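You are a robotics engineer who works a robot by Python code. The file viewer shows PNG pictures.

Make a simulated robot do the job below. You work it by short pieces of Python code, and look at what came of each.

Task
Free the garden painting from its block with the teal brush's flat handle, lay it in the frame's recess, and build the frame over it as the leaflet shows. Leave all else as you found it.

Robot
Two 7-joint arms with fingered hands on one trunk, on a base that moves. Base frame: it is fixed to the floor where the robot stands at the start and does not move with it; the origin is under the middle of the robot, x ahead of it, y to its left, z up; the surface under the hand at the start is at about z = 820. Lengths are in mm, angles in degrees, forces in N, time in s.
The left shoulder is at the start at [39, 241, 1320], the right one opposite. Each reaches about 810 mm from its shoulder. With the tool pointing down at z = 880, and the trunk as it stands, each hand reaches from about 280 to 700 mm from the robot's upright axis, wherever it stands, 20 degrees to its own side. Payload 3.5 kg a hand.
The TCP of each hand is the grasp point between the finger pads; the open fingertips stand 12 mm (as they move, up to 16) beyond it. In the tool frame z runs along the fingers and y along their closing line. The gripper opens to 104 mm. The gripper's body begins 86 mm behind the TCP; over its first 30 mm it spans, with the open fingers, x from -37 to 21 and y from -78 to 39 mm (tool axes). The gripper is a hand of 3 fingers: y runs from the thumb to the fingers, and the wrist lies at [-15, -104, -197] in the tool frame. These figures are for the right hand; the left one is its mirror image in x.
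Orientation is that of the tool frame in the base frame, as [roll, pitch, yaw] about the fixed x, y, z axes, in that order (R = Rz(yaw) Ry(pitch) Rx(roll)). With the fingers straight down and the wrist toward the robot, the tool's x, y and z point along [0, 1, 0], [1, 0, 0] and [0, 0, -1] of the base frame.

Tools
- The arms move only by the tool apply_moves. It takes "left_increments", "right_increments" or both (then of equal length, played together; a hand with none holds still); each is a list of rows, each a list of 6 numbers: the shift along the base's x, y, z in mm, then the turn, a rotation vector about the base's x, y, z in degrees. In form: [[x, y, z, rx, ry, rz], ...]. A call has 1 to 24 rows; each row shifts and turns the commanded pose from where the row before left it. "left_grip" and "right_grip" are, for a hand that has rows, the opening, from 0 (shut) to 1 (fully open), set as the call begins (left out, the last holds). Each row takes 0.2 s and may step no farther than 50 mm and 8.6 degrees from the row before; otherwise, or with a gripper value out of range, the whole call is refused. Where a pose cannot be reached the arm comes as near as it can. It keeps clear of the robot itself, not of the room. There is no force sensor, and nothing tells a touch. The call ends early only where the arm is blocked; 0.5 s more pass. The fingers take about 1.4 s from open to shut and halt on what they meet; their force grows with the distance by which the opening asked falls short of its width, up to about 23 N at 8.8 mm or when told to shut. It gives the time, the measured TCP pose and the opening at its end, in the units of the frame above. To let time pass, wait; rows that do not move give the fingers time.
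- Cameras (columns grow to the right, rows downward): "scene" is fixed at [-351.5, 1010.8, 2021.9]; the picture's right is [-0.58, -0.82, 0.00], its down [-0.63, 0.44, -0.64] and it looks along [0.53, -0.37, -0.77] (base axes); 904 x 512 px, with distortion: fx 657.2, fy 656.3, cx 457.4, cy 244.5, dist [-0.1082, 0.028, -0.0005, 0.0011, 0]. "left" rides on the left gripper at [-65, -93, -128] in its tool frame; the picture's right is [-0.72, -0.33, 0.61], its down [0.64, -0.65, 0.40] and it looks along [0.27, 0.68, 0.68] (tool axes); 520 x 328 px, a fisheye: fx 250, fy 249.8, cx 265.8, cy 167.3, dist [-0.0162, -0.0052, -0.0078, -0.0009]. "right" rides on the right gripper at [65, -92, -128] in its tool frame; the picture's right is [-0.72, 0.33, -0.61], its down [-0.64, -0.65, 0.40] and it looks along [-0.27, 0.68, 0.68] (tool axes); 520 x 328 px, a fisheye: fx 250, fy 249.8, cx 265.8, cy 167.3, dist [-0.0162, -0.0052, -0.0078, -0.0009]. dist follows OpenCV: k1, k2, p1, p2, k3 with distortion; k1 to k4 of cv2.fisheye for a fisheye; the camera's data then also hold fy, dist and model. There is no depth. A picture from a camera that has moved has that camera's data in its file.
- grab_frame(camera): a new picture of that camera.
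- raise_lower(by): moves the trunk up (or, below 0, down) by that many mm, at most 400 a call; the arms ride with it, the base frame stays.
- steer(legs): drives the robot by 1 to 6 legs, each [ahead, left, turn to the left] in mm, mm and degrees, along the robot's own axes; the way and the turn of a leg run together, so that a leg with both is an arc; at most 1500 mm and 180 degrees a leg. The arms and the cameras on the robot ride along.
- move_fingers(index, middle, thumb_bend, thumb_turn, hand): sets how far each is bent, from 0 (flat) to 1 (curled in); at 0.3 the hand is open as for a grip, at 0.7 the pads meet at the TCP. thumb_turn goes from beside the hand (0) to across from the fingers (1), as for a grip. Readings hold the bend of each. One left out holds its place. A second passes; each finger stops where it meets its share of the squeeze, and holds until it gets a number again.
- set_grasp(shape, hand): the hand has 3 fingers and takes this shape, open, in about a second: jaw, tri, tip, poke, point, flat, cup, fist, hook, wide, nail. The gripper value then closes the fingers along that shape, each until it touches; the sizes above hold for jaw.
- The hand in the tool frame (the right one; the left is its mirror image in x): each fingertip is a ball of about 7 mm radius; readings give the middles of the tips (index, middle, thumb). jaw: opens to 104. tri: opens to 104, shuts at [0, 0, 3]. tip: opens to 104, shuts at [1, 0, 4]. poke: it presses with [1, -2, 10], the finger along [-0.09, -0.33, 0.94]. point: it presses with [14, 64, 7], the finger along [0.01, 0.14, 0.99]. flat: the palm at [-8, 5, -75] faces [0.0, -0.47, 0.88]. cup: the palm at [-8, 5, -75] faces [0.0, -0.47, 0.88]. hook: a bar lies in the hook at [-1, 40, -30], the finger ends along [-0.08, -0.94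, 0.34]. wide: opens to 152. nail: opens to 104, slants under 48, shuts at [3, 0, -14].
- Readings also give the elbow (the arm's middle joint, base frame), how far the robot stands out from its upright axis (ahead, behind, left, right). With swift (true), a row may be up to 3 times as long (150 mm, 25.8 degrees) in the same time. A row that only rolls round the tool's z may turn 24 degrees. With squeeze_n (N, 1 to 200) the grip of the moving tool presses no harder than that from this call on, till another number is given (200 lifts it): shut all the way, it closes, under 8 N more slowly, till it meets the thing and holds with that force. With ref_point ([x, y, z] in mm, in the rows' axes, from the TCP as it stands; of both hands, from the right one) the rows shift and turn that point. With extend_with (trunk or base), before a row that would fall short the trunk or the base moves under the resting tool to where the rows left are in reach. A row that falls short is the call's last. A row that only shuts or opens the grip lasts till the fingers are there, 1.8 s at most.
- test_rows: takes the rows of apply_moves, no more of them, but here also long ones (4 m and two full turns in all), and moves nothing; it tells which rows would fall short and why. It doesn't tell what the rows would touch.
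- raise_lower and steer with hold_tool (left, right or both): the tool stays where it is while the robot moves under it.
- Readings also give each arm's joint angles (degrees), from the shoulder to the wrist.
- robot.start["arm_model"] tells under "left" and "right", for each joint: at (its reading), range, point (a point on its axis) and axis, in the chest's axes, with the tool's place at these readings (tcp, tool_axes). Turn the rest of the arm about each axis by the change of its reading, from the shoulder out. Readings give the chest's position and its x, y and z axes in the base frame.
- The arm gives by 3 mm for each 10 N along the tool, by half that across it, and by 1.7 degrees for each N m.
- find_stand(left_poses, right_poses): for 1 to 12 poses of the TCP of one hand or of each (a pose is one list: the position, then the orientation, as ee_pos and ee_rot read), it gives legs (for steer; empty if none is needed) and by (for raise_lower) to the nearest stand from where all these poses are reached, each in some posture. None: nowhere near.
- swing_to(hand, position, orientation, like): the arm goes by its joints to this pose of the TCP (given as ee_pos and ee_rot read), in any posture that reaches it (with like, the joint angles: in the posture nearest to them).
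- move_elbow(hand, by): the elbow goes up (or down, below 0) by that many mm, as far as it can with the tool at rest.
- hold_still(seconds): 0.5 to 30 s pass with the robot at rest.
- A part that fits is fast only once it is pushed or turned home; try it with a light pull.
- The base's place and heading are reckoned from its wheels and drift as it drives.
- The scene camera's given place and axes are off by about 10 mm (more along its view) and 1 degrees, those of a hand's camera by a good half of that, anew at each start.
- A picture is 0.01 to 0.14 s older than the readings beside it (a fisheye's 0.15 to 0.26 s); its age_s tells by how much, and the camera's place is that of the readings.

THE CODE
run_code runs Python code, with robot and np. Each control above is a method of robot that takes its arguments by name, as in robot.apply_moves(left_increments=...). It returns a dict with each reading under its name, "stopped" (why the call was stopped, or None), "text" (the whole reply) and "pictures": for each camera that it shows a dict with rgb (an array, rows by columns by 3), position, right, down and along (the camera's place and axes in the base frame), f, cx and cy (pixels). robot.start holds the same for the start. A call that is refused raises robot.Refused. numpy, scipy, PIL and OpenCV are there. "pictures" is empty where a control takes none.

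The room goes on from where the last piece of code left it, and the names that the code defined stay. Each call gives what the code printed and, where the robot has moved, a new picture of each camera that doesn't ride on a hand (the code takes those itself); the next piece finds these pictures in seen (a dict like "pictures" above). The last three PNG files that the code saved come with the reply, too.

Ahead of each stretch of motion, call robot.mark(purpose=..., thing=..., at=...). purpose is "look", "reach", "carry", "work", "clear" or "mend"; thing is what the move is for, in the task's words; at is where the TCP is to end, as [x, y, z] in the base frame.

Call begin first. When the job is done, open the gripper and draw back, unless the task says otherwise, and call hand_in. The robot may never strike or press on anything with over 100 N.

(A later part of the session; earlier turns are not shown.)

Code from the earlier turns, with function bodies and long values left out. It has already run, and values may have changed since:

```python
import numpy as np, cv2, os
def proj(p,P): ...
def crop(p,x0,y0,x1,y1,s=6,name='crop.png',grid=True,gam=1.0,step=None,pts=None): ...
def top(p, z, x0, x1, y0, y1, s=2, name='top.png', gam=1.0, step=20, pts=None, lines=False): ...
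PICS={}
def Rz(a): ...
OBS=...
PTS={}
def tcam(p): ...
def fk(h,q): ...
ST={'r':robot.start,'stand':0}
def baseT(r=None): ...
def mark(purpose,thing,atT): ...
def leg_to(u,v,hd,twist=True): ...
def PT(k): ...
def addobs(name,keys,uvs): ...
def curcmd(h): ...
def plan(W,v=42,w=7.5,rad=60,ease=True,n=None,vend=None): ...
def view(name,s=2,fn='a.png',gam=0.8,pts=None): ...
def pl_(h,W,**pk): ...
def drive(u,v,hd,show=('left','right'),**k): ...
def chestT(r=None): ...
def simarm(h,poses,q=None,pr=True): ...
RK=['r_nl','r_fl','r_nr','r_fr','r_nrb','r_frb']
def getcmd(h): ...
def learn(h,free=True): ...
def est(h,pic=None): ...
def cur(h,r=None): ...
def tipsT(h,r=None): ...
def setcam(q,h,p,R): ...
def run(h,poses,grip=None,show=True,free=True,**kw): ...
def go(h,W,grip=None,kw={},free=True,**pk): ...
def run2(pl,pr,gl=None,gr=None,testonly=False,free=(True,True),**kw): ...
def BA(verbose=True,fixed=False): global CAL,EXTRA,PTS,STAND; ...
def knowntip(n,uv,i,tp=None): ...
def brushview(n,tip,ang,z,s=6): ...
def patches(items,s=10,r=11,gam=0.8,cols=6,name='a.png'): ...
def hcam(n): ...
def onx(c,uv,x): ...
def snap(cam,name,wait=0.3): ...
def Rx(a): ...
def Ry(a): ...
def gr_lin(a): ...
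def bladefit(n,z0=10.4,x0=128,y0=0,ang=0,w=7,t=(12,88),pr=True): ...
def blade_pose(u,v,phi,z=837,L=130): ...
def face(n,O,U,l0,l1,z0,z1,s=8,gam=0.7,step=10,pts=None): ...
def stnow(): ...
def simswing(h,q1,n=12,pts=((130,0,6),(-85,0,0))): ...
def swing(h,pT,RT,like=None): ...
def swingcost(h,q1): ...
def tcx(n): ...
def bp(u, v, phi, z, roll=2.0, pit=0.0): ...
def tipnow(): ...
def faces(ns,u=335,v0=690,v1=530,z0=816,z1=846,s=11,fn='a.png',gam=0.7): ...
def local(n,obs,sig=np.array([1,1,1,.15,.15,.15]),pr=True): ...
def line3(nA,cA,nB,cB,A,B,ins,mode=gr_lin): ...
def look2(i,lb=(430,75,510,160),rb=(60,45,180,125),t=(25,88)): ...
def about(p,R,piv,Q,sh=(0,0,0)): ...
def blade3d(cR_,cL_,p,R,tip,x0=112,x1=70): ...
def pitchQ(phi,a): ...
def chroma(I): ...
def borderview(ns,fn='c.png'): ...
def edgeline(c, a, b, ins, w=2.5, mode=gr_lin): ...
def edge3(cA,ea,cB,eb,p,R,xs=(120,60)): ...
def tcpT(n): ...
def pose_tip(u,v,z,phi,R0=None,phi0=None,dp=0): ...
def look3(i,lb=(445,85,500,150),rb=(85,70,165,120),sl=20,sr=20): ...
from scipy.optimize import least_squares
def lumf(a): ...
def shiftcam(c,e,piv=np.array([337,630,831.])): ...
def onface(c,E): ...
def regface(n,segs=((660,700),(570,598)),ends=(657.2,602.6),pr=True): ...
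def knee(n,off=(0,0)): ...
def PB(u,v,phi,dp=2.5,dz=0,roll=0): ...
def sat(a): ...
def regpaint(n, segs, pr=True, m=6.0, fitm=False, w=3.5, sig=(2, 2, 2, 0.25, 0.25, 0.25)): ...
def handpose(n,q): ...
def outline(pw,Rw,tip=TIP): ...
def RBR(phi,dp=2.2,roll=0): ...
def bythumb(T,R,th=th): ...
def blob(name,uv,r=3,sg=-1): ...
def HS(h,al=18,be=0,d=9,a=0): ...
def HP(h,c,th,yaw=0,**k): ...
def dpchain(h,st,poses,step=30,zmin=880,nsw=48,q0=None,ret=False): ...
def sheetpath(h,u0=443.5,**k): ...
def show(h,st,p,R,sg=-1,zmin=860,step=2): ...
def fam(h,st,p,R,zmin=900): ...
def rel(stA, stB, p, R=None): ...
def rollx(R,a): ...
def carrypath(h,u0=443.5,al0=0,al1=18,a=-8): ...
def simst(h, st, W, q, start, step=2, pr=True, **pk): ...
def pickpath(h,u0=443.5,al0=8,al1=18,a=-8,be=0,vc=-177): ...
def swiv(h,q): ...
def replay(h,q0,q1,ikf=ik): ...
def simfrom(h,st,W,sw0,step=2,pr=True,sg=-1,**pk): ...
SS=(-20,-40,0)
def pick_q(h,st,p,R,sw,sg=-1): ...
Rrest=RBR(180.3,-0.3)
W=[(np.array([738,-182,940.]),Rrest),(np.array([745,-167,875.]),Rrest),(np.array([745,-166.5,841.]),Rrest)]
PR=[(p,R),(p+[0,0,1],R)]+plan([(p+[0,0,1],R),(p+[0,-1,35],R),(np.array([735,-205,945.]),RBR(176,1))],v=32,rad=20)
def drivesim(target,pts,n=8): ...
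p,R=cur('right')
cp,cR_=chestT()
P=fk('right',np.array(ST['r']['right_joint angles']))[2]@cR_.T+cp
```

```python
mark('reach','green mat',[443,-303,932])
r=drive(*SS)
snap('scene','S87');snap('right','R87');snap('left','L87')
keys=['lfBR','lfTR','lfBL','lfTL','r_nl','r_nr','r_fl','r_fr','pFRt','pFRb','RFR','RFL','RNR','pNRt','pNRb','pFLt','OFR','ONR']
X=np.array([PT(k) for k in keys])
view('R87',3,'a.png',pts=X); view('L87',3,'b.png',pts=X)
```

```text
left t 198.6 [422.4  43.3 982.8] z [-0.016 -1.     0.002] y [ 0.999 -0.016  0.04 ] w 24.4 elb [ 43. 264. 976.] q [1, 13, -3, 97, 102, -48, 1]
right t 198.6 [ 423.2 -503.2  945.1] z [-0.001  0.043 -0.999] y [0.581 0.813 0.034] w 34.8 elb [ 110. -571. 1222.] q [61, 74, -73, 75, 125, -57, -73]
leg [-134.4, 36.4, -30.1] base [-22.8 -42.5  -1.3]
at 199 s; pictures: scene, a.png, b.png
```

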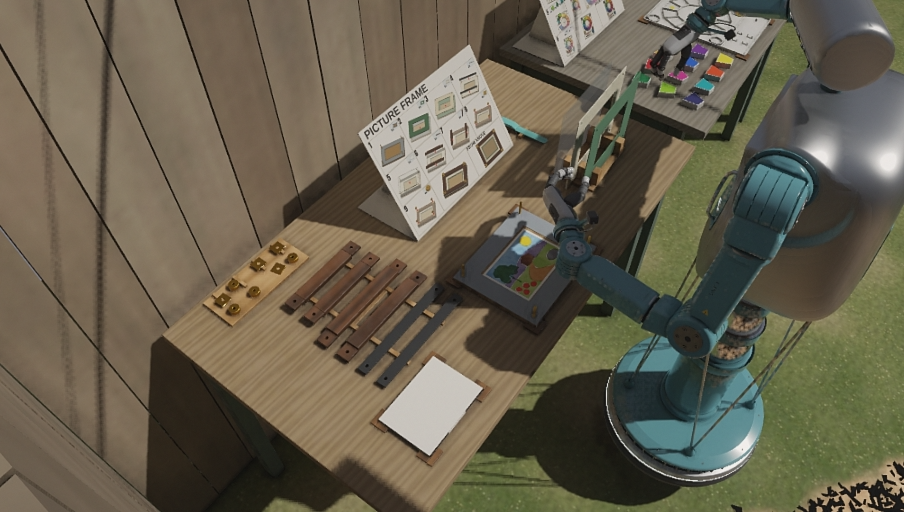

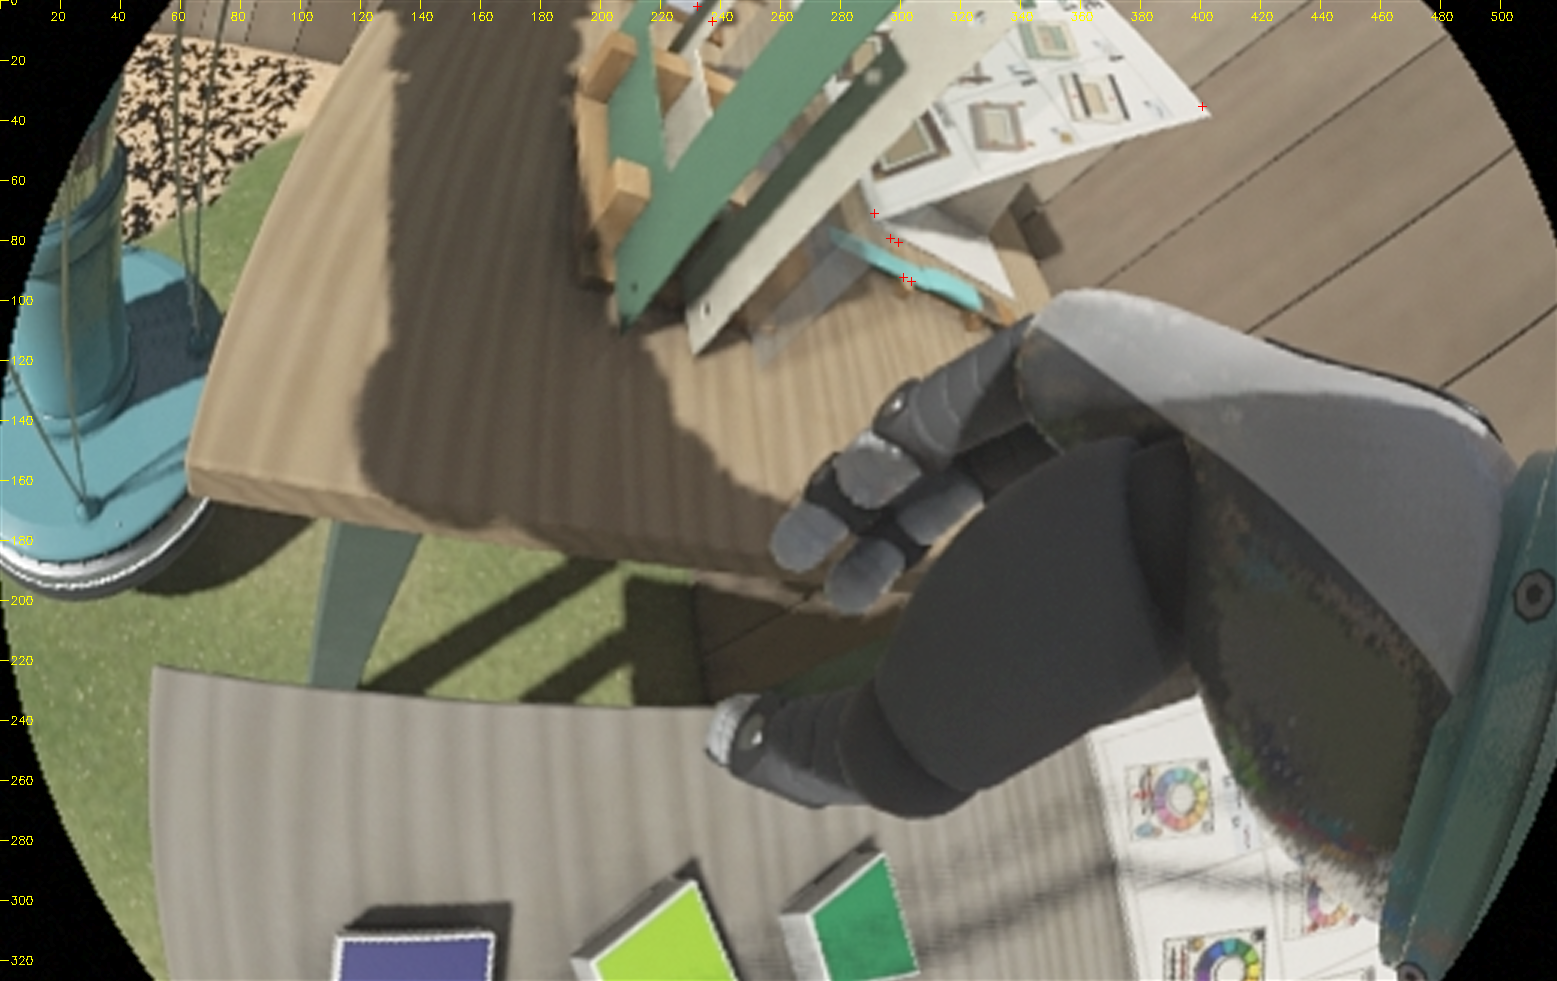

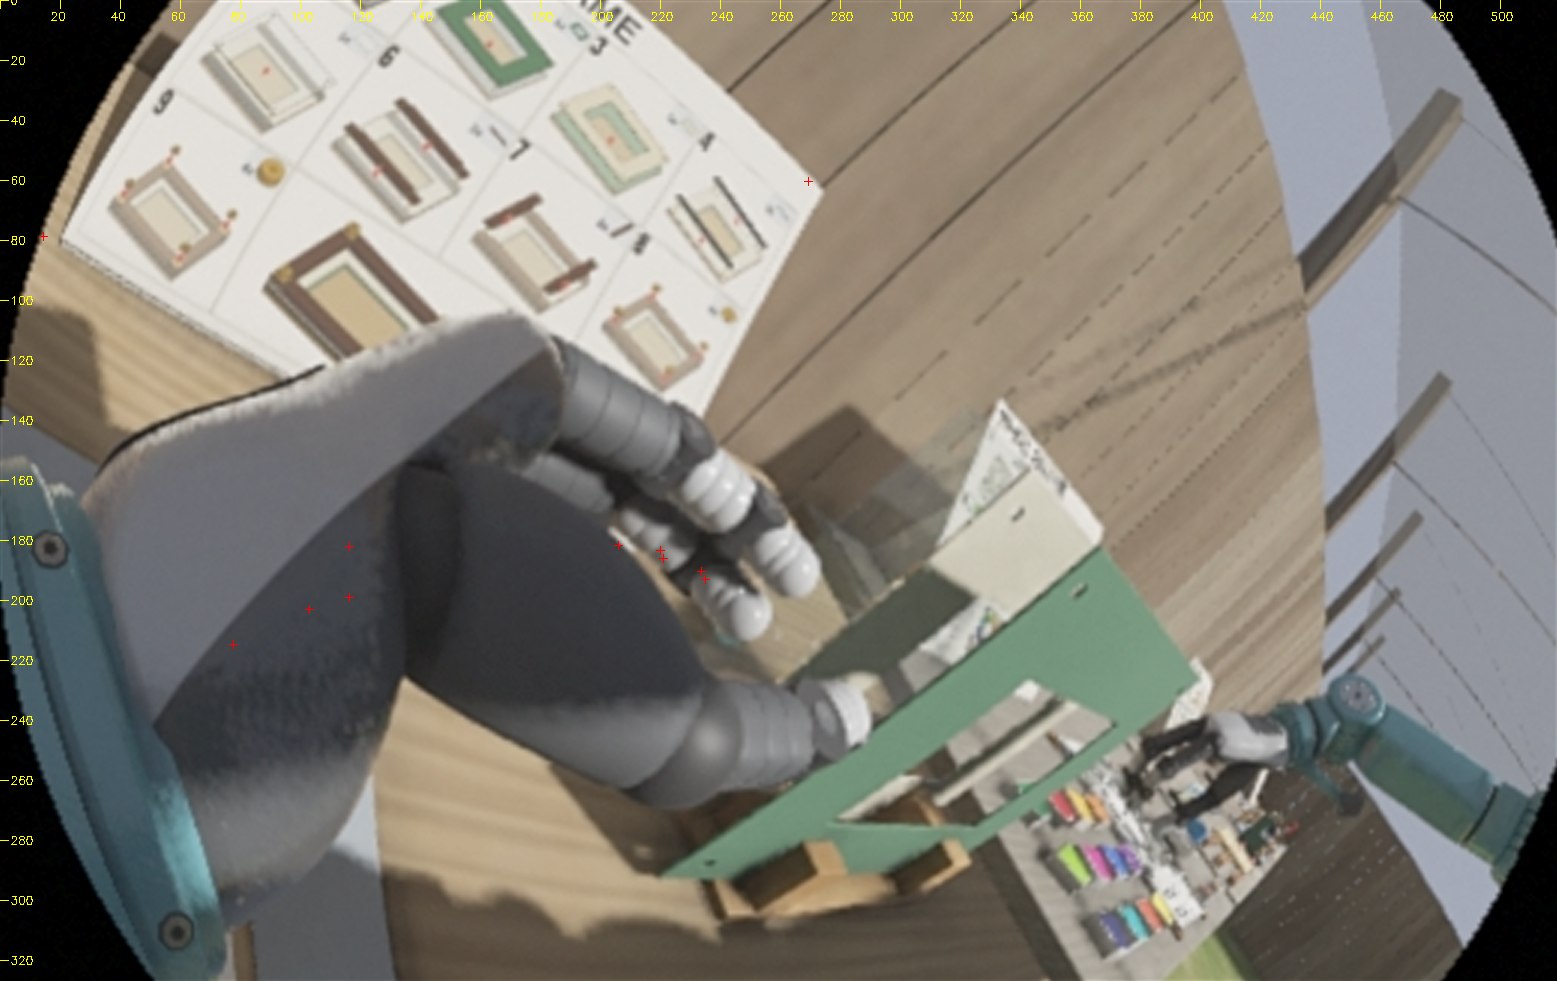

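```python
items=[('R87','lfTR',(403.3,38.3)),('R87','lfBR',(291.7,73)),('R87','gBR',(207.3,112)),('R87','ghBR',(211.3,95.7)),('R87','cBR',(231.7,118.3)),('R87','chBR',(236,103.3)),('R87','qBR',(254.5,123)),('R87','chBL',(291,25.3)),
('L87','lfTR',(274.7,63.7)),('L87','lfBL',(20,80.5)),('L87','gTL',(367,182.3)),('L87','ghTL',(359.7,197)),('L87','gBL',(219.7,292)),('L87','ghBL',(236.7,287.3)),('L87','gTR',(399,225)),('L87','cTL',(343.3,156)),('L87','chTL',(339.3,171.7)),('L87','qTL',(322,135)),
('R84','chTL',(116.5,12.7)),('R84','chBL',(94.5,107)),('R84','qTL',(152,11)),('R84','qBR',(34,253)),('R86','qBL',(132,57))]
patches(items,s=13,r=9,cols=8,gam=0.7)
crop(PICS['S77'] if False else PICS['S69'],540,50,650,205,s=10,name='b.png',gam=0.8)
crop(PICS['L87'],250,120,410,240,s=10,name='c.png',gam=0.8)
```

```text
at 199 s; pictures: a.png, b.png, c.png
```

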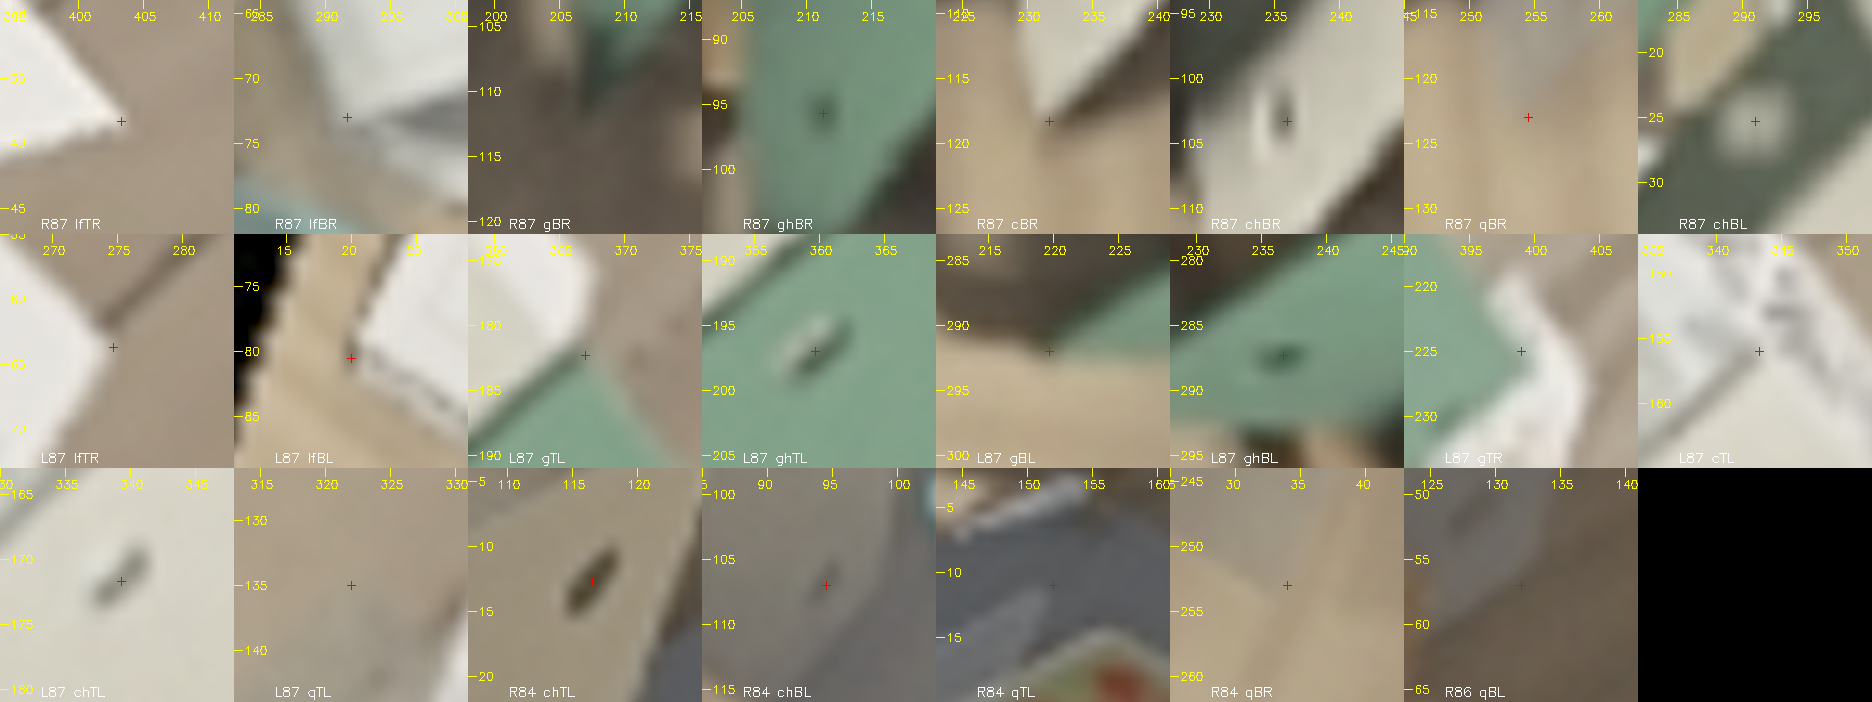

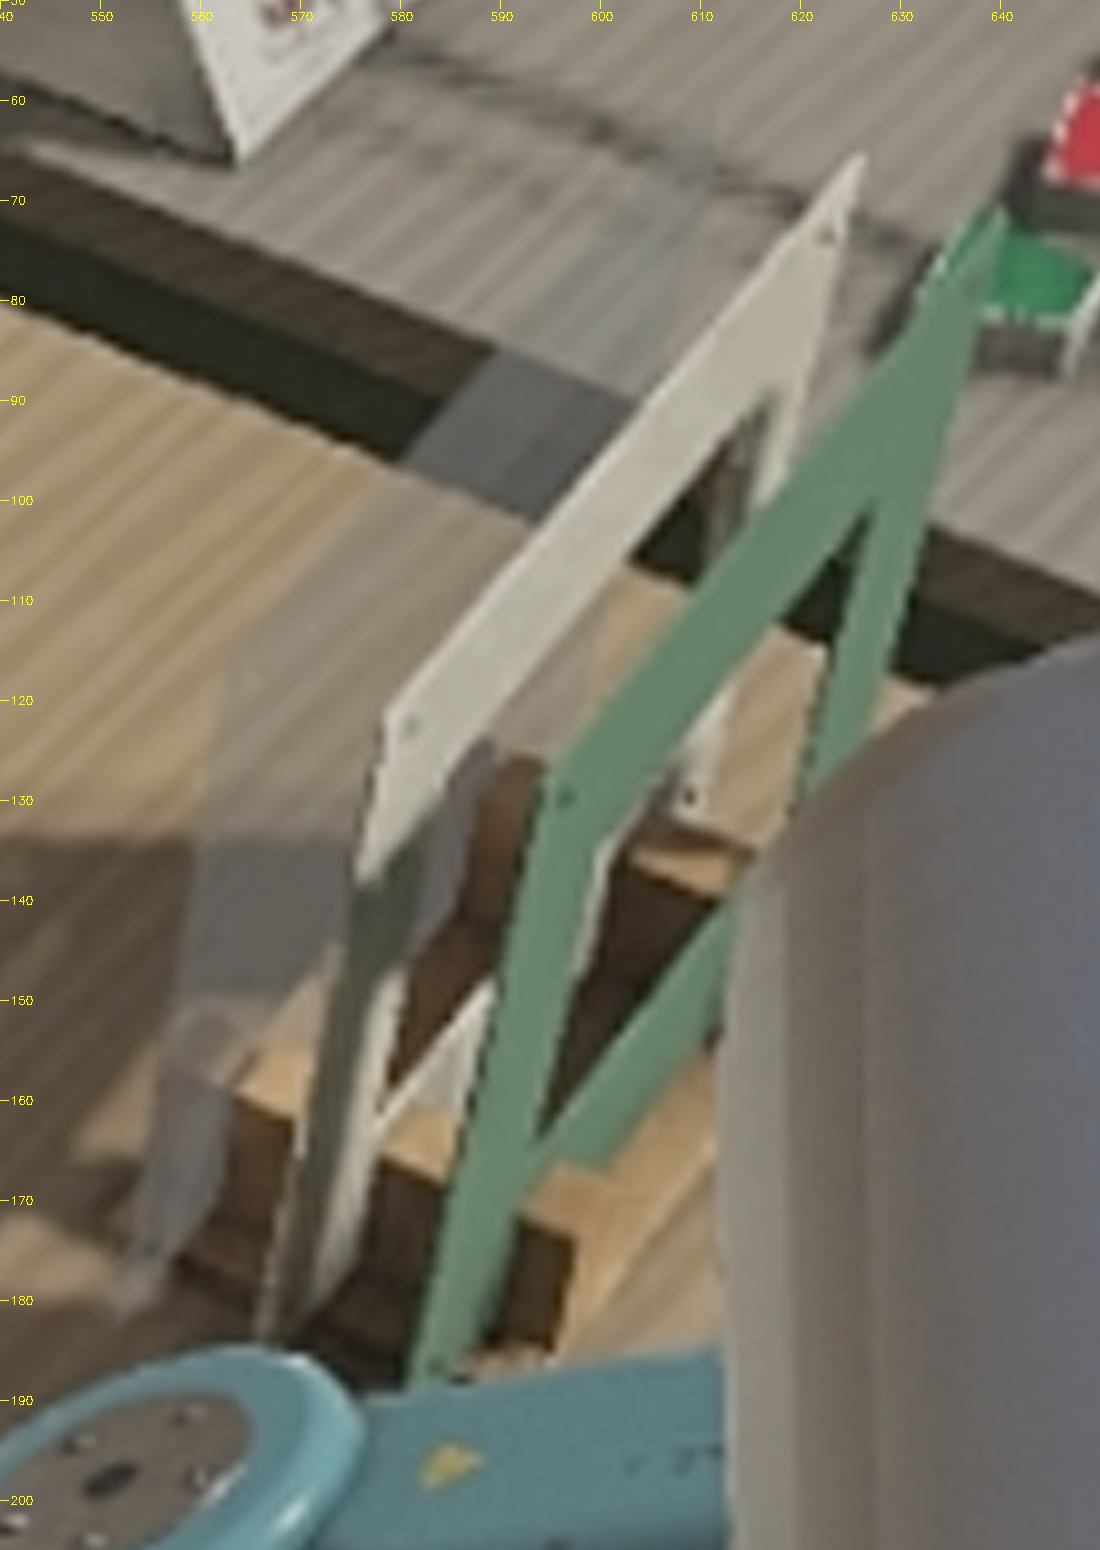

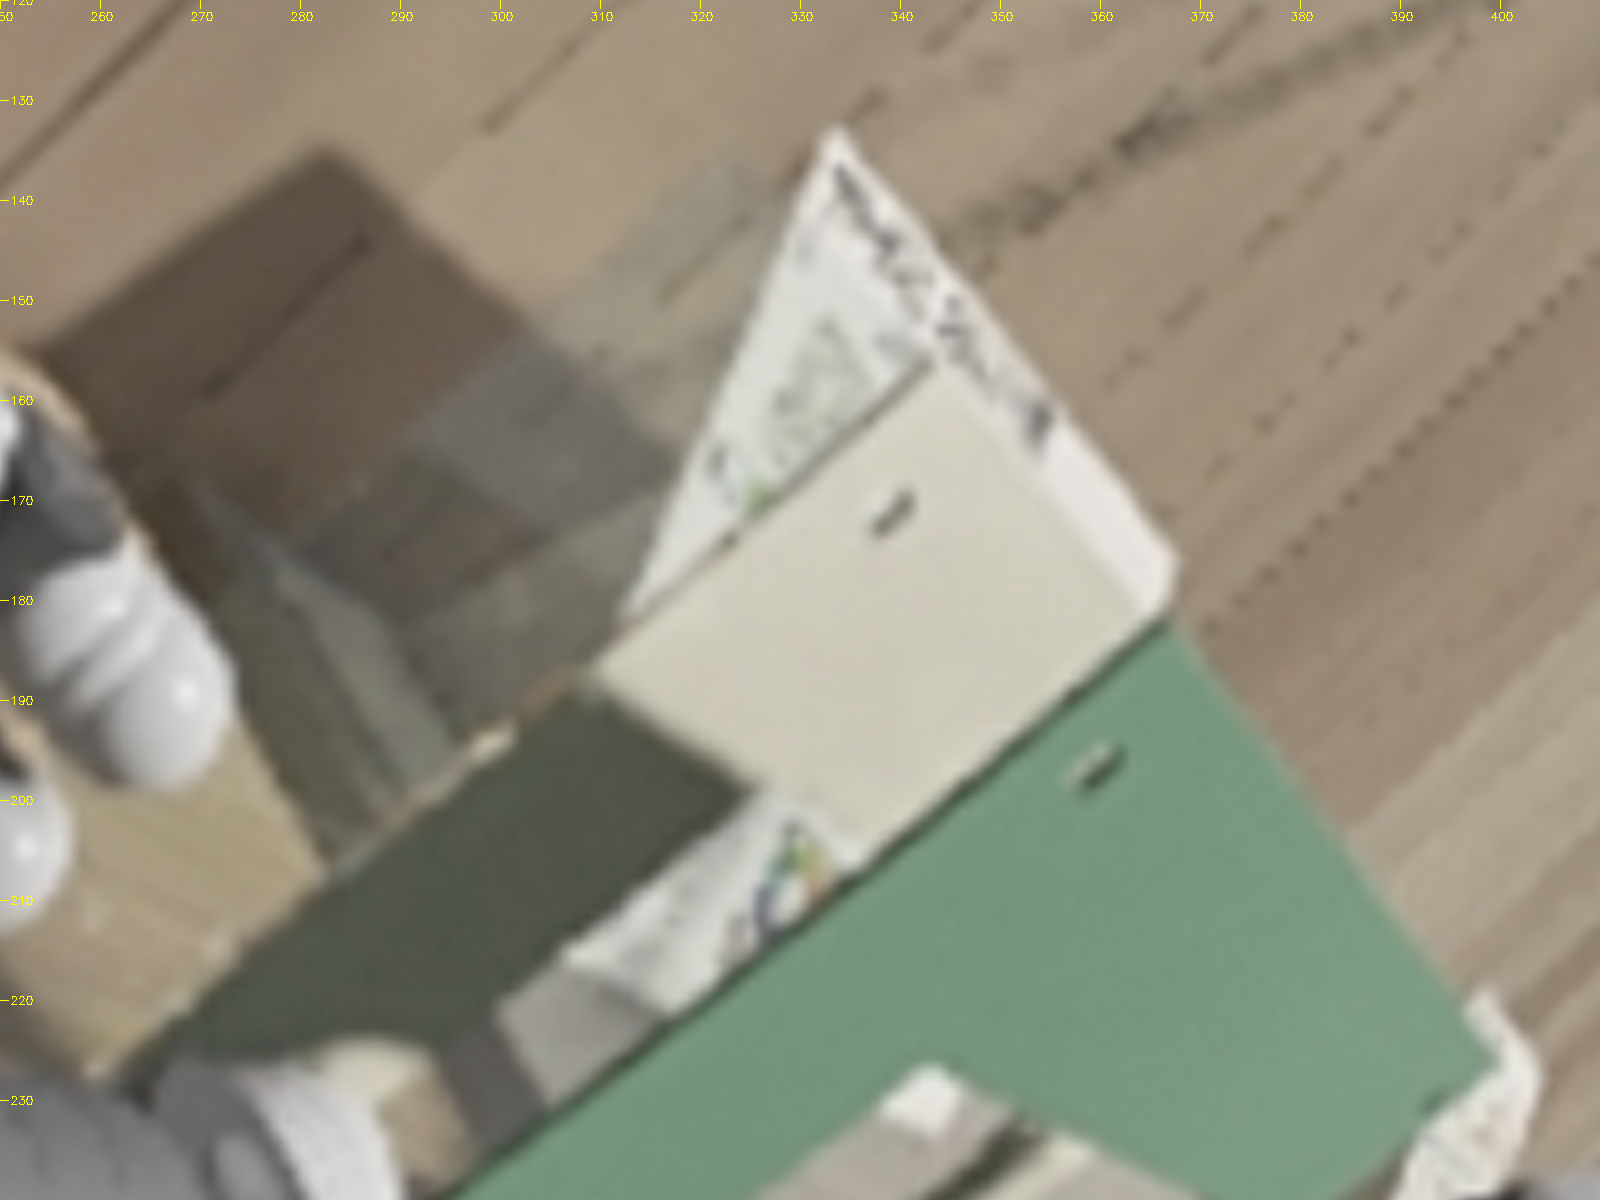

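```python
items=[('R87','lfTR',(403.5,38.4)),('R87','lfBR',(291.5,73.8)),('R87','gBR',(207.1,112)),('R87','ghBR',(210.8,95.6)),('R87','cBR',(231.5,118.5)),('R87','chBR',(235.2,103)),('R87','qBR',(254.3,123.3)),
('L87','lfTR',(274.9,63.8)),('L87','lfBL',(20,80.3)),('L87','gTL',(366.8,181.8)),('L87','ghTL',(359.5,197)),('L87','gBL',(219.5,292.2)),('L87','ghBL',(236.3,287.4)),('L87','gTR',(400.2,226.2)),('L87','cTL',(343.5,156.3)),('L87','chTL',(339.1,171.3)),('L87','qTL',(322.5,134)),
('R84','chTL',(116.5,12.7)),('R84','qTL',(152,11)),('R84','qBR',(34,253.5)),
('S69','gTL',(594.5,127)),('S69','ghTL',(596.5,129.7)),('S69','gTR',(640.4,69.3)),('S69','cTL',(578.7,120.5)),('S69','chTL',(581,122.5)),('S69','chBR',(609,129.6)),('S69','qTL',(562.8,114.5)),('S69','qBL',(551.7,182.5)),('S69','cTR',(626.6,64.3)),
('S73','gBL',(579.5,196.8)),('S73','ghBL',(583.5,186.6)),('S0','ghBR',(622.3,135)),('S0','gBR',(623,137.5) )]
items=items[:-1]
for n,k,uv in items: addobs(n,[k],[uv])
BA(); print(baseT())
for k in ['gTL','ghTL','gTR','gBL','ghBL','gBR','ghBR','cTL','chTL','cBR','chBR','qTL','qBR']:
    if k in PTS: print(k,PT(k).round(1))
```

```text
big L74 pNLb [ 0.3 -1. ]
  big R28 RNL [-1.2  1.1]
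cost 177.2 943 462
scene [-7.66 -0.02  7.3   0.17  0.39  0.34]
left [ 2.26 -0.02  4.13  0.56 -0.51 -0.52]
right [ 0.07  2.41  4.55  0.58  0.29 -0.07]
stand 6 [16.79 12.74 -0.67]
[-21.77248    -40.76680427  -0.47475782]
gTL [ 441.   -47.9 1049. ]
ghTL [ 439.7  -60.3 1033.3]
gTR [ 451.9 -318.3 1049.1]
gBL [428.1 -13.5 859.4]
ghBL [441.6 -55.2 850.4]
ghBR [ 452.8 -298.6  846. ]
cTL [ 481.8  -46.7 1048.6]
chTL [ 481.8  -61.8 1033.5]
chBR [ 493.1 -297.6  845.8]
qTL [ 520.8  -41.7 1048.9]
qBR [ 537.2 -309.8  829.1]
at 199 s; pictures: none, as the robot has not moved
```

```python
LOC={'TL':(110,135),'TR':(110,-135),'BL':(-110,135),'BR':(-110,-135),'hTL':(94,119),'hTR':(94,-119),'hBL':(-94,119),'hBR':(-94,-119)}
def sheetR(x): return Rz(x[4])@Ry(-x[3])@Rz(x[5])
def fitsheet(obs,x0,sig=np.array([30,30,30,5,5,5]),pr=True,cams=None):
    x0=np.array(x0,float); C={n:(cams or {}).get(n) or tcx(n) for n in {o[0] for o in obs}}
    def f(x):
        Rm=sheetR(x); return np.r_[np.concatenate([(proj(C[n],x[:3]+Rm@np.array([*(LOC[k] if isinstance(k,str) else k),0][:3]))[0]-uv)/0.4 for n,k,uv in obs]),(x-x0)/sig]
    s=least_squares(f,x0,loss='soft_l1',f_scale=1.5); sd=np.sqrt(np.diag(np.linalg.inv(s.jac.T@s.jac)))
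    if pr: print(s.x.round(2),'sd',sd.round(2),[(n,k,np.round(e*0.4,1).tolist()) for (n,k,_),e in zip(obs,s.fun[:-6].reshape(-1,2)) if np.abs(e*0.4).max()>0.7])
    return s.x
SH={}
for pre,u0 in (('g',445),('c',486),('q',527)):
    obs=[(n,k[1:],np.array(uv)) for k in OBS if k[0]==pre and k[1:] in LOC for n,uv in OBS[k].items()]
    SH[pre]=fitsheet(obs,[u0,-177,939,92,2,0],sig=np.array([30,30,3,5,5,0.15]))
    x=SH[pre]; print(pre,len(obs),'left',(x[:3]+sheetR(x)@[0,135,0]).round(1),'right',(x[:3]+sheetR(x)@[0,-135,0]).round(1))
def outline(x,n=12):
    c=np.array([[110,135],[110,-135],[-110,-135],[-110,135],[110,135]]); P=np.vstack([c[i]+(c[i+1]-c[i])*t for i in range(4) for t in np.linspace(0,1,n,endpoint=False)]+[LOC[k] for k in LOC if k[0]=='h'])
    return x[:3]+np.c_[P,np.zeros(len(P))]@sheetR(x).T
X=np.vstack([outline(SH[k],6) for k in SH])
crop(PICS['L87'],200,120,420,320,s=7,name='a.png',gam=0.8,pts=proj(tcx('L87'),X))
crop(PICS['R87'],180,0,350,135,s=9,name='b.png',gam=0.8,pts=proj(tcx('R87'),X))
```

```text
[ 447.05 -179.86  939.3    91.11    2.33    0.01] sd [0.26 0.39 0.26 0.13 0.12 0.1 ] [('S69', 'TL', [-0.2, 0.8]), ('S73', 'BL', [-0.2, -2.2]), ('S69', 'TR', [0.4, 0.9])]
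g 13 left [441.6 -45.  939.3] right [ 452.5 -314.7  939.3]
[ 487.37 -179.83  939.46   91.07    2.05    0.04] sd [0.36 0.51 0.36 0.32 0.24 0.12] [('R87', 'hBR', [0.1, 0.7]), ('L87', 'TL', [0.7, -0.4]), ('R84', 'hTL', [-0.6, -0.7])]
c 9 left [482.5 -44.9 939.4] right [ 492.2 -314.7  939.6]
[ 528.65 -175.46  938.77   90.57    3.14   -0.  ] sd [0.36 0.5  0.39 0.32 0.26 0.12] [('S69', 'TL', [-0.3, 1.0])]
q 6 left [521.3 -40.7 938.8] right [ 536.  -310.3  938.8]
at 199 s; pictures: a.png, b.png
```

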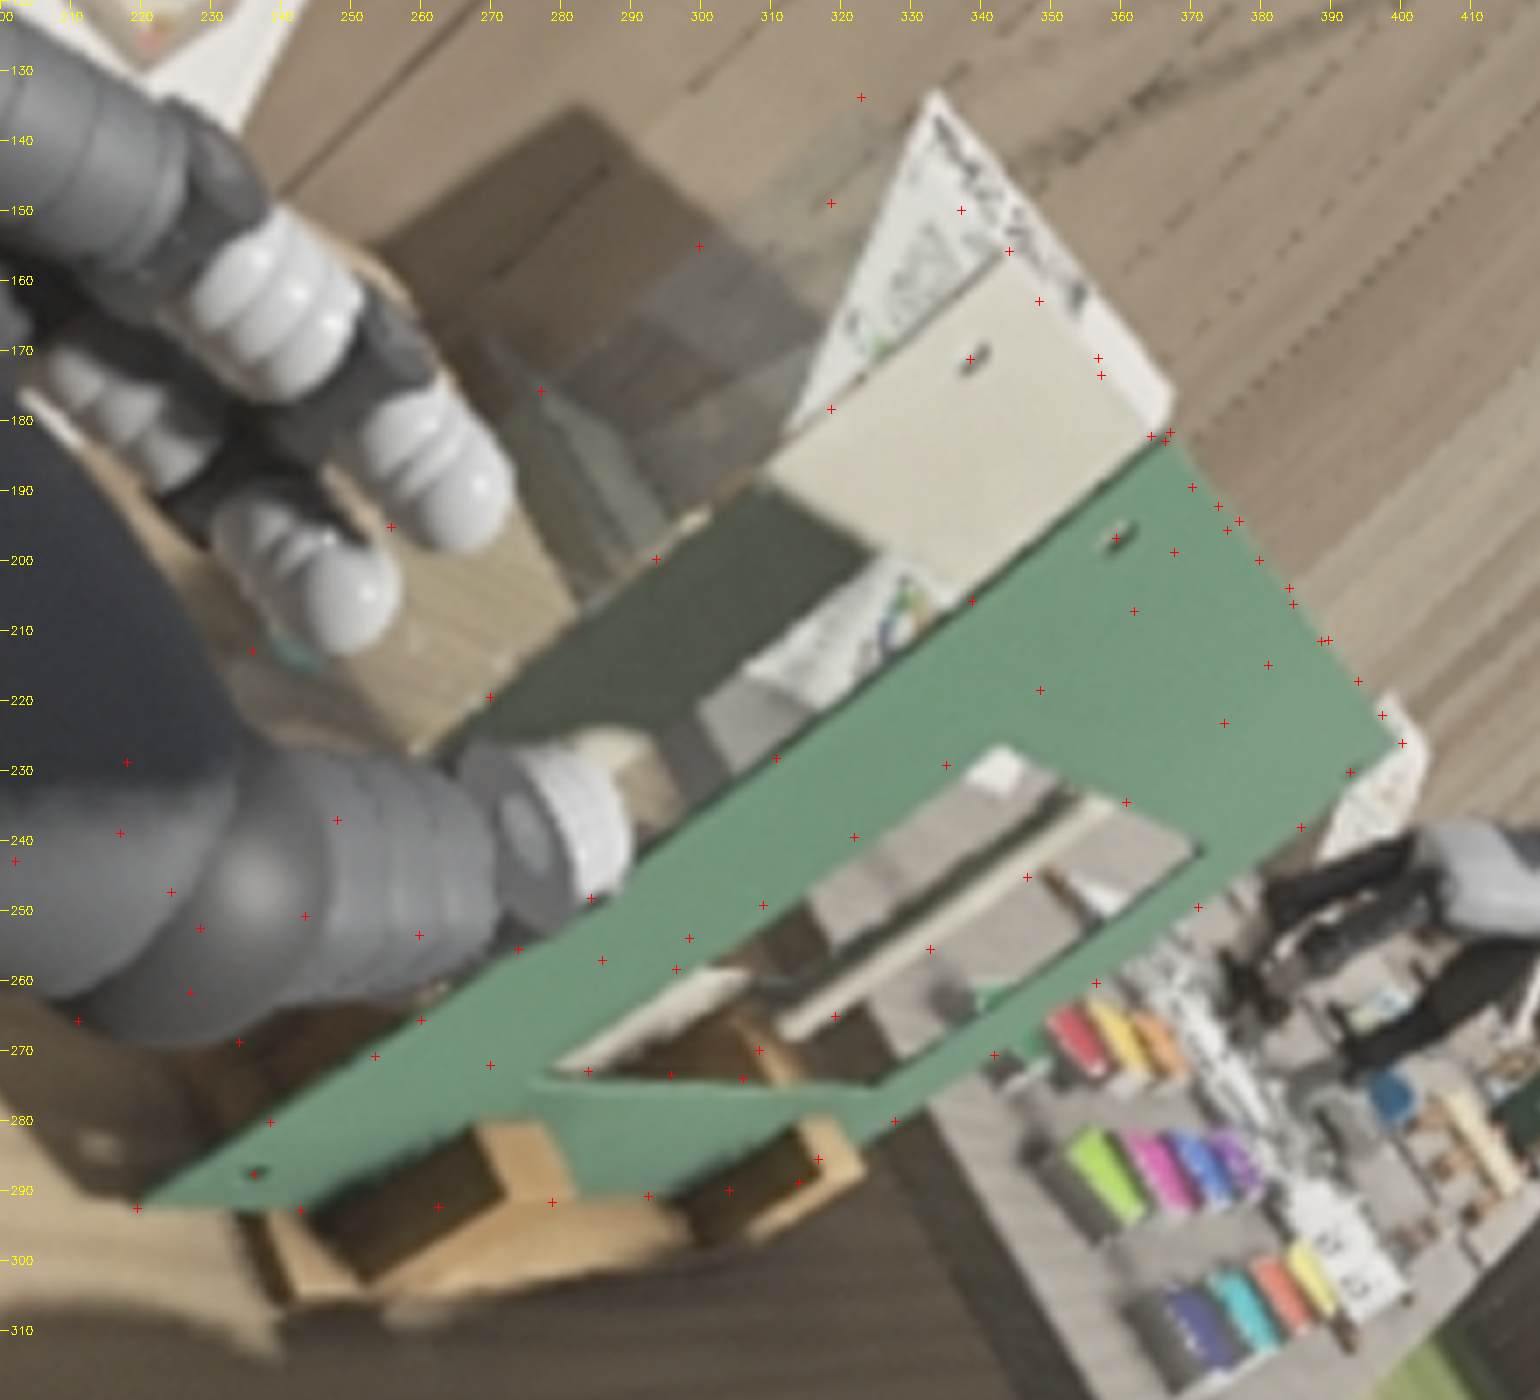

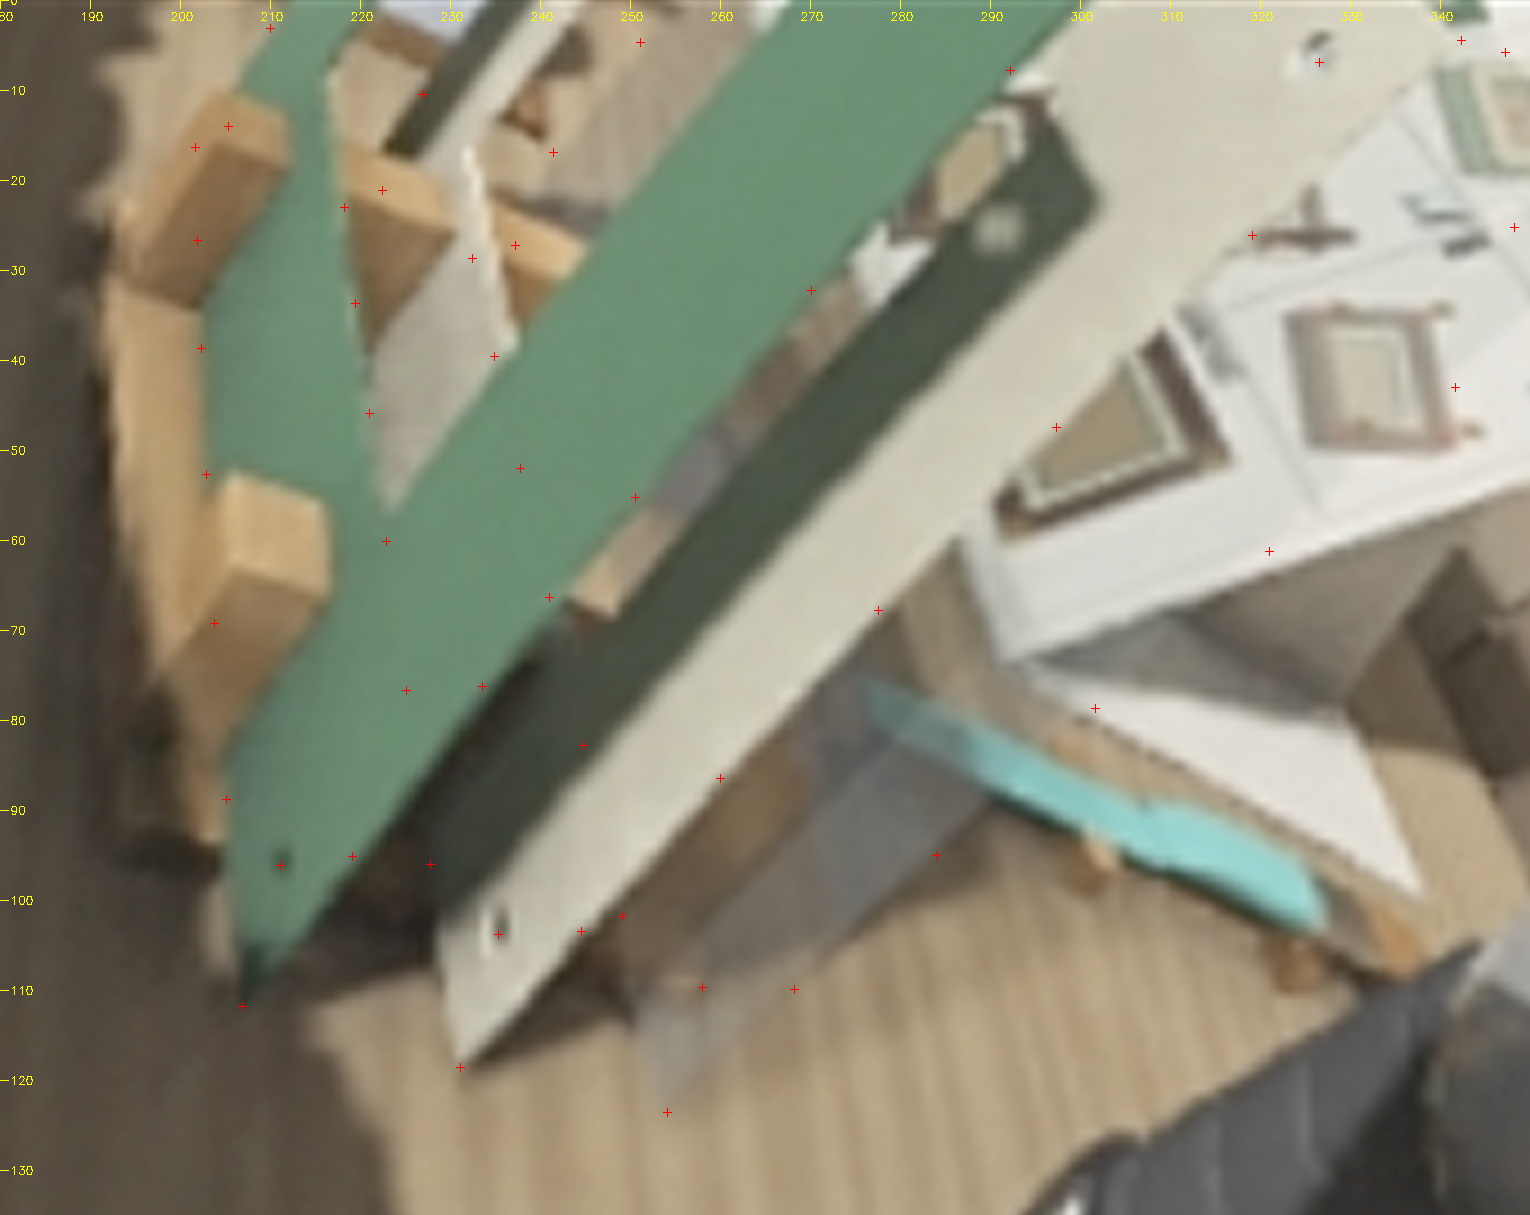

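```python
for uv in ((216,55.5),(216.5,66.5)): print(onx(tcx('R87'),uv,449).round(1))
def HX(h,x,**k):
    p,R=HS(h,**k); Q=sheetR(x); return np.array(x[:3],float)+Q@p,Q@R
st=stnow()
xg=SH['g']+[1,0,0,0,0,0]
preR=HX('right',xg+[-3,0,12,0,0,0],al=0,a=-8,d=-55); print(preR[0])
def carryW(x0,tgt=(437.5,219.4)):
    x0=np.array(x0,float)
    return [(x0,0),(x0+[-1,0,62,0,0,0],0),(np.array([385,x0[1]+35,1008,84,1,0]),0.08),(np.array([368,-60,1003,68,0,0]),0.25),(np.array([365,30,992,52,0,0]),0.45),(np.array([368,120,972,32,0,0]),0.68),(np.array([385,205,940,10,0,0]),0.92),(np.array([tgt[0],tgt[1],900,0,0,0]),1)]
def carryposes(x0,n=None,al1=18,a=-8,d=10,v=40,w=7,**k):
    W=carryW(x0,**k); P=plan([(x[:3],sheetR(x)) for x,f in W],v=v,w=w,rad=30,n=n)
    out={'left':[],'right':[],'sheet':P}
    for c,Q in P:
        th=np.degrees(np.arctan2(Q[2,0],Q[2,2])); f=np.clip((x0[3]-th)/x0[3],0,1)
        for h in('left','right'):
            p,R=HS(h,al=al1*f,a=a,d=d); out[h].append((c+Q@p,Q@R))
    return out
def sheetdist(X,x):
    L=(np.atleast_2d(X)-x[:3])@sheetR(x); return np.sqrt(np.maximum(np.abs(L[:,0])-110,0)**2+np.maximum(np.abs(L[:,1])-135,0)**2+L[:,2]**2)
CP=carryposes(xg); print(len(CP['left']))
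for (c,Q),(pl,Rl),(pr,Rr) in zip(CP['sheet'],CP['left'],CP['right']):
    O=c+outline(np.zeros(6),20)@Q.T
    print(c.round(0),round(np.degrees(np.arctan2(Q[2,0],Q[2,2]))),'sheet',sheetdist(O,SH['c']).min().round(),'zmin',O[:,2].min().round(),'R cam',sheetdist(pr+Rr@[65,-92,-128],SH['c']).round(),'wrist',sheetdist(pr+Rr@[-15,-104,-197],SH['c']).round(),'knuck',sheetdist([pr+Rr@t for t in([20,41,-50],[-28,41,-50],[20,41,-90],[0,25,-15])],SH['c']).min().round(),'step',np.linalg.norm(pl-globals().get('_pl',pl)).round()); _pl=pl
qR=pick_q('right',st,*preR,27); print(qR.round())
simswing('right',qR,n=9,pts=((65,-92,-128),(-15,-104,-197)))
```

```text
[[ 449.  -239.3  872.2]]
[[ 449.  -265.2  872. ]]
[ 452.92761602 -369.69410995  943.34730253]
17
[ 448. -180.  958.] 91 sheet 39.0 zmin 848.0 R cam [175.] wrist [234.] knuck 14.0 step 0.0
[ 440. -176.  995.] 91 sheet 45.0 zmin 885.0 R cam [177.] wrist [235.] knuck 20.0 step 37.0
[ 409. -158. 1005.] 87 sheet 74.0 zmin 896.0 R cam [192.] wrist [247.] knuck 40.0 step 36.0
[ 385. -132. 1007.] 82 sheet 95.0 zmin 898.0 R cam [203.] wrist [254.] knuck 62.0 step 35.0
[ 376.  -99. 1005.] 75 sheet 96.0 zmin 899.0 R cam [200.] wrist [250.] knuck 72.0 step 35.0
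[ 370.  -63. 1003.] 69 sheet 90.0 zmin 900.0 R cam [199.] wrist [248.] knuck 80.0 step 36.0
[367. -26. 999.] 62 sheet 78.0 zmin 902.0 R cam [193.] wrist [244.] knuck 83.0 step 38.0
[366.  12. 994.] 55 sheet 63.0 zmin 904.0 R cam [184.] wrist [242.] knuck 85.0 step 38.0
[366.  46. 988.] 49 sheet 47.0 zmin 906.0 R cam [173.] wrist [236.] knuck 87.0 step 34.0
[367.  76. 982.] 42 sheet 33.0 zmin 908.0 R cam [160.] wrist [229.] knuck 87.0 step 31.0
[368. 106. 975.] 35 sheet 28.0 zmin 912.0 R cam [145.] wrist [219.] knuck 88.0 step 31.0
[371. 134. 967.] 28 sheet 46.0 zmin 914.0 R cam [126.] wrist [205.] knuck 87.0 step 29.0
[376. 160. 957.] 22 sheet 70.0 zmin 916.0 R cam [105.] wrist [187.] knuck 88.0 step 28.0
[381. 185. 947.] 15 sheet 95.0 zmin 919.0 R cam [82.] wrist [167.] knuck 86.0 step 27.0
[394. 204. 934.] 9 sheet 114.0 zmin 918.0 R cam [58.] wrist [138.] knuck 79.0 step 26.0
[423. 215. 911.] 3 sheet 125.0 zmin 906.0 R cam [41.] wrist [91.] knuck 61.0 step 38.0
[438. 219. 900.] 0 sheet 129.0 zmin 900.0 R cam [48.] wrist [67.] knuck 53.0 step 19.0
[ 24.  30.   9.  44. 118. -85. -19.]
0.0 [ 431. -494.  945.] [-0.    0.04 -1.  ] [[325.0, -538.0, 1072.0], [384.0, -596.0, 1138.0]] elb [ 118. -565. 1221.]
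0.12 [ 456. -463.  958.] [-0.02  0.16 -0.99] [[351.0, -515.0, 1081.0], [408.0, -584.0, 1138.0]] elb [ 137. -554. 1202.]
0.25 [ 474. -433.  968.] [-0.05  0.3  -0.95] [[371.0, -495.0, 1088.0], [425.0, -576.0, 1132.0]] elb [ 151. -541. 1181.]
0.38 [ 486. -408.  975.] [-0.09  0.46 -0.89] [[385.0, -482.0, 1092.0], [435.0, -572.0, 1119.0]] elb [ 161. -527. 1157.]
0.5 [ 491. -389.  979.] [-0.11  0.61 -0.78] [[394.0, -475.0, 1091.0], [437.0, -572.0, 1097.0]] elb [ 166. -511. 1133.]
0.62 [ 490. -377.  979.] [-0.13  0.76 -0.64] [[397.0, -474.0, 1083.0], [431.0, -574.0, 1066.0]] elb [ 166. -494. 1108.]
0.75 [ 484. -370.  973.] [-0.13  0.88 -0.45] [[394.0, -480.0, 1067.0], [416.0, -576.0, 1026.0]] elb [ 161. -475. 1084.]
0.88 [ 472. -368.  961.] [-0.1   0.97 -0.24] [[384.0, -490.0, 1041.0], [392.0, -576.0, 979.0]] elb [ 152. -456. 1060.]
1.0 [ 453. -370.  943.] [-0.04  1.   -0.  ] [[365.0, -501.0, 1006.0], [357.0, -571.0, 926.0]] elb [ 139. -435. 1038.]
at 199 s; pictures: none, as the robot has not moved
```

```python
mark('reach','green mat',HX('right',xg,al=0,a=-8,d=10)[0])
r=swing('right',*preR,like=qR)
snap('right','R88')
X=np.vstack([outline(SH[k],6) for k in SH])
view('R88',3,'a.png',pts=X)
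for h in('left','right'):
    P=pl_(h,[HX(h,xg,al=0,a=-8,d=-25),HX(h,xg,al=0,a=-8,d=10)])+CP[h]+[HP(h,(437.5,219.4,850),0,a=-8,d=10)]
    o=simarm(h,P,pr=False)
    for (p,R),(q,e,pts) in list(zip(P,o))[::3]+[(P[-1],o[-1])]: print(h[0],p.round(0),q.round().astype(int).tolist(),round(e,1),round(swiv(h,q)))
```

```text
right t 201.3 [ 452.4 -369.8  943.2] z [-0.039  0.999 -0.002] y [0.999 0.039 0.019] w 34.8 elb [ 134. -436. 1038.] q [24, 30, 9, 44, 118, -85, -19]
l [426.  35. 971.] [1, 11, -5, 95, 101, -47, -1] 0.0 15
l [443. -55. 931.] [5, -1, -10, 83, 98, -40, -11] 0.0 0
l [405. -33. 997.] [-2, 9, -15, 108, 80, -35, 22] 0.0 11
l [367.  62. 995.] [-12, 22, -3, 121, 76, -44, 50] 0.0 29
l [360. 171. 982.] [-16, 35, 11, 119, 84, -56, 67] 0.0 47
l [364. 259. 963.] [-12, 48, 14, 107, 91, -70, 78] 0.0 57
l [386. 329. 933.] [8, 56, -2, 84, 93, -85, 82] 0.1 61
l [430. 344. 850.] [34, 44, -20, 48, 82, -89, 69] 0.0 54
l [430. 344. 850.] [34, 44, -20, 48, 82, -89, 69] 0.0 54
r [ 454. -354.  937.] [23, 28, 9, 46, 118, -83, -19] 0.0 27
r [ 453. -305.  950.] [16, 25, 8, 63, 116, -74, -12] 0.0 26
r [ 386. -257.  999.] [-7, 27, 10, 102, 110, -56, 14] 0.1 36
r [ 363. -151.  992.] [-11, 31, -8, 123, 71, -40, 65] 0.0 39
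r [361. -49. 976.] [-2, 14, -21, 126, 37, -63, 100] 0.0 15
r [369.  35. 954.] [9, -2, -30, 114, 25, -82, 117] 0.0 3
r [415.  90. 911.] [25, -14, -27, 84, 27, -87, 122] 0.1 0
r [430.  94. 850.] [29, -15, -25, 66, 29, -78, 116] 0.1 0
at 201 s; pictures: scene, a.png
```

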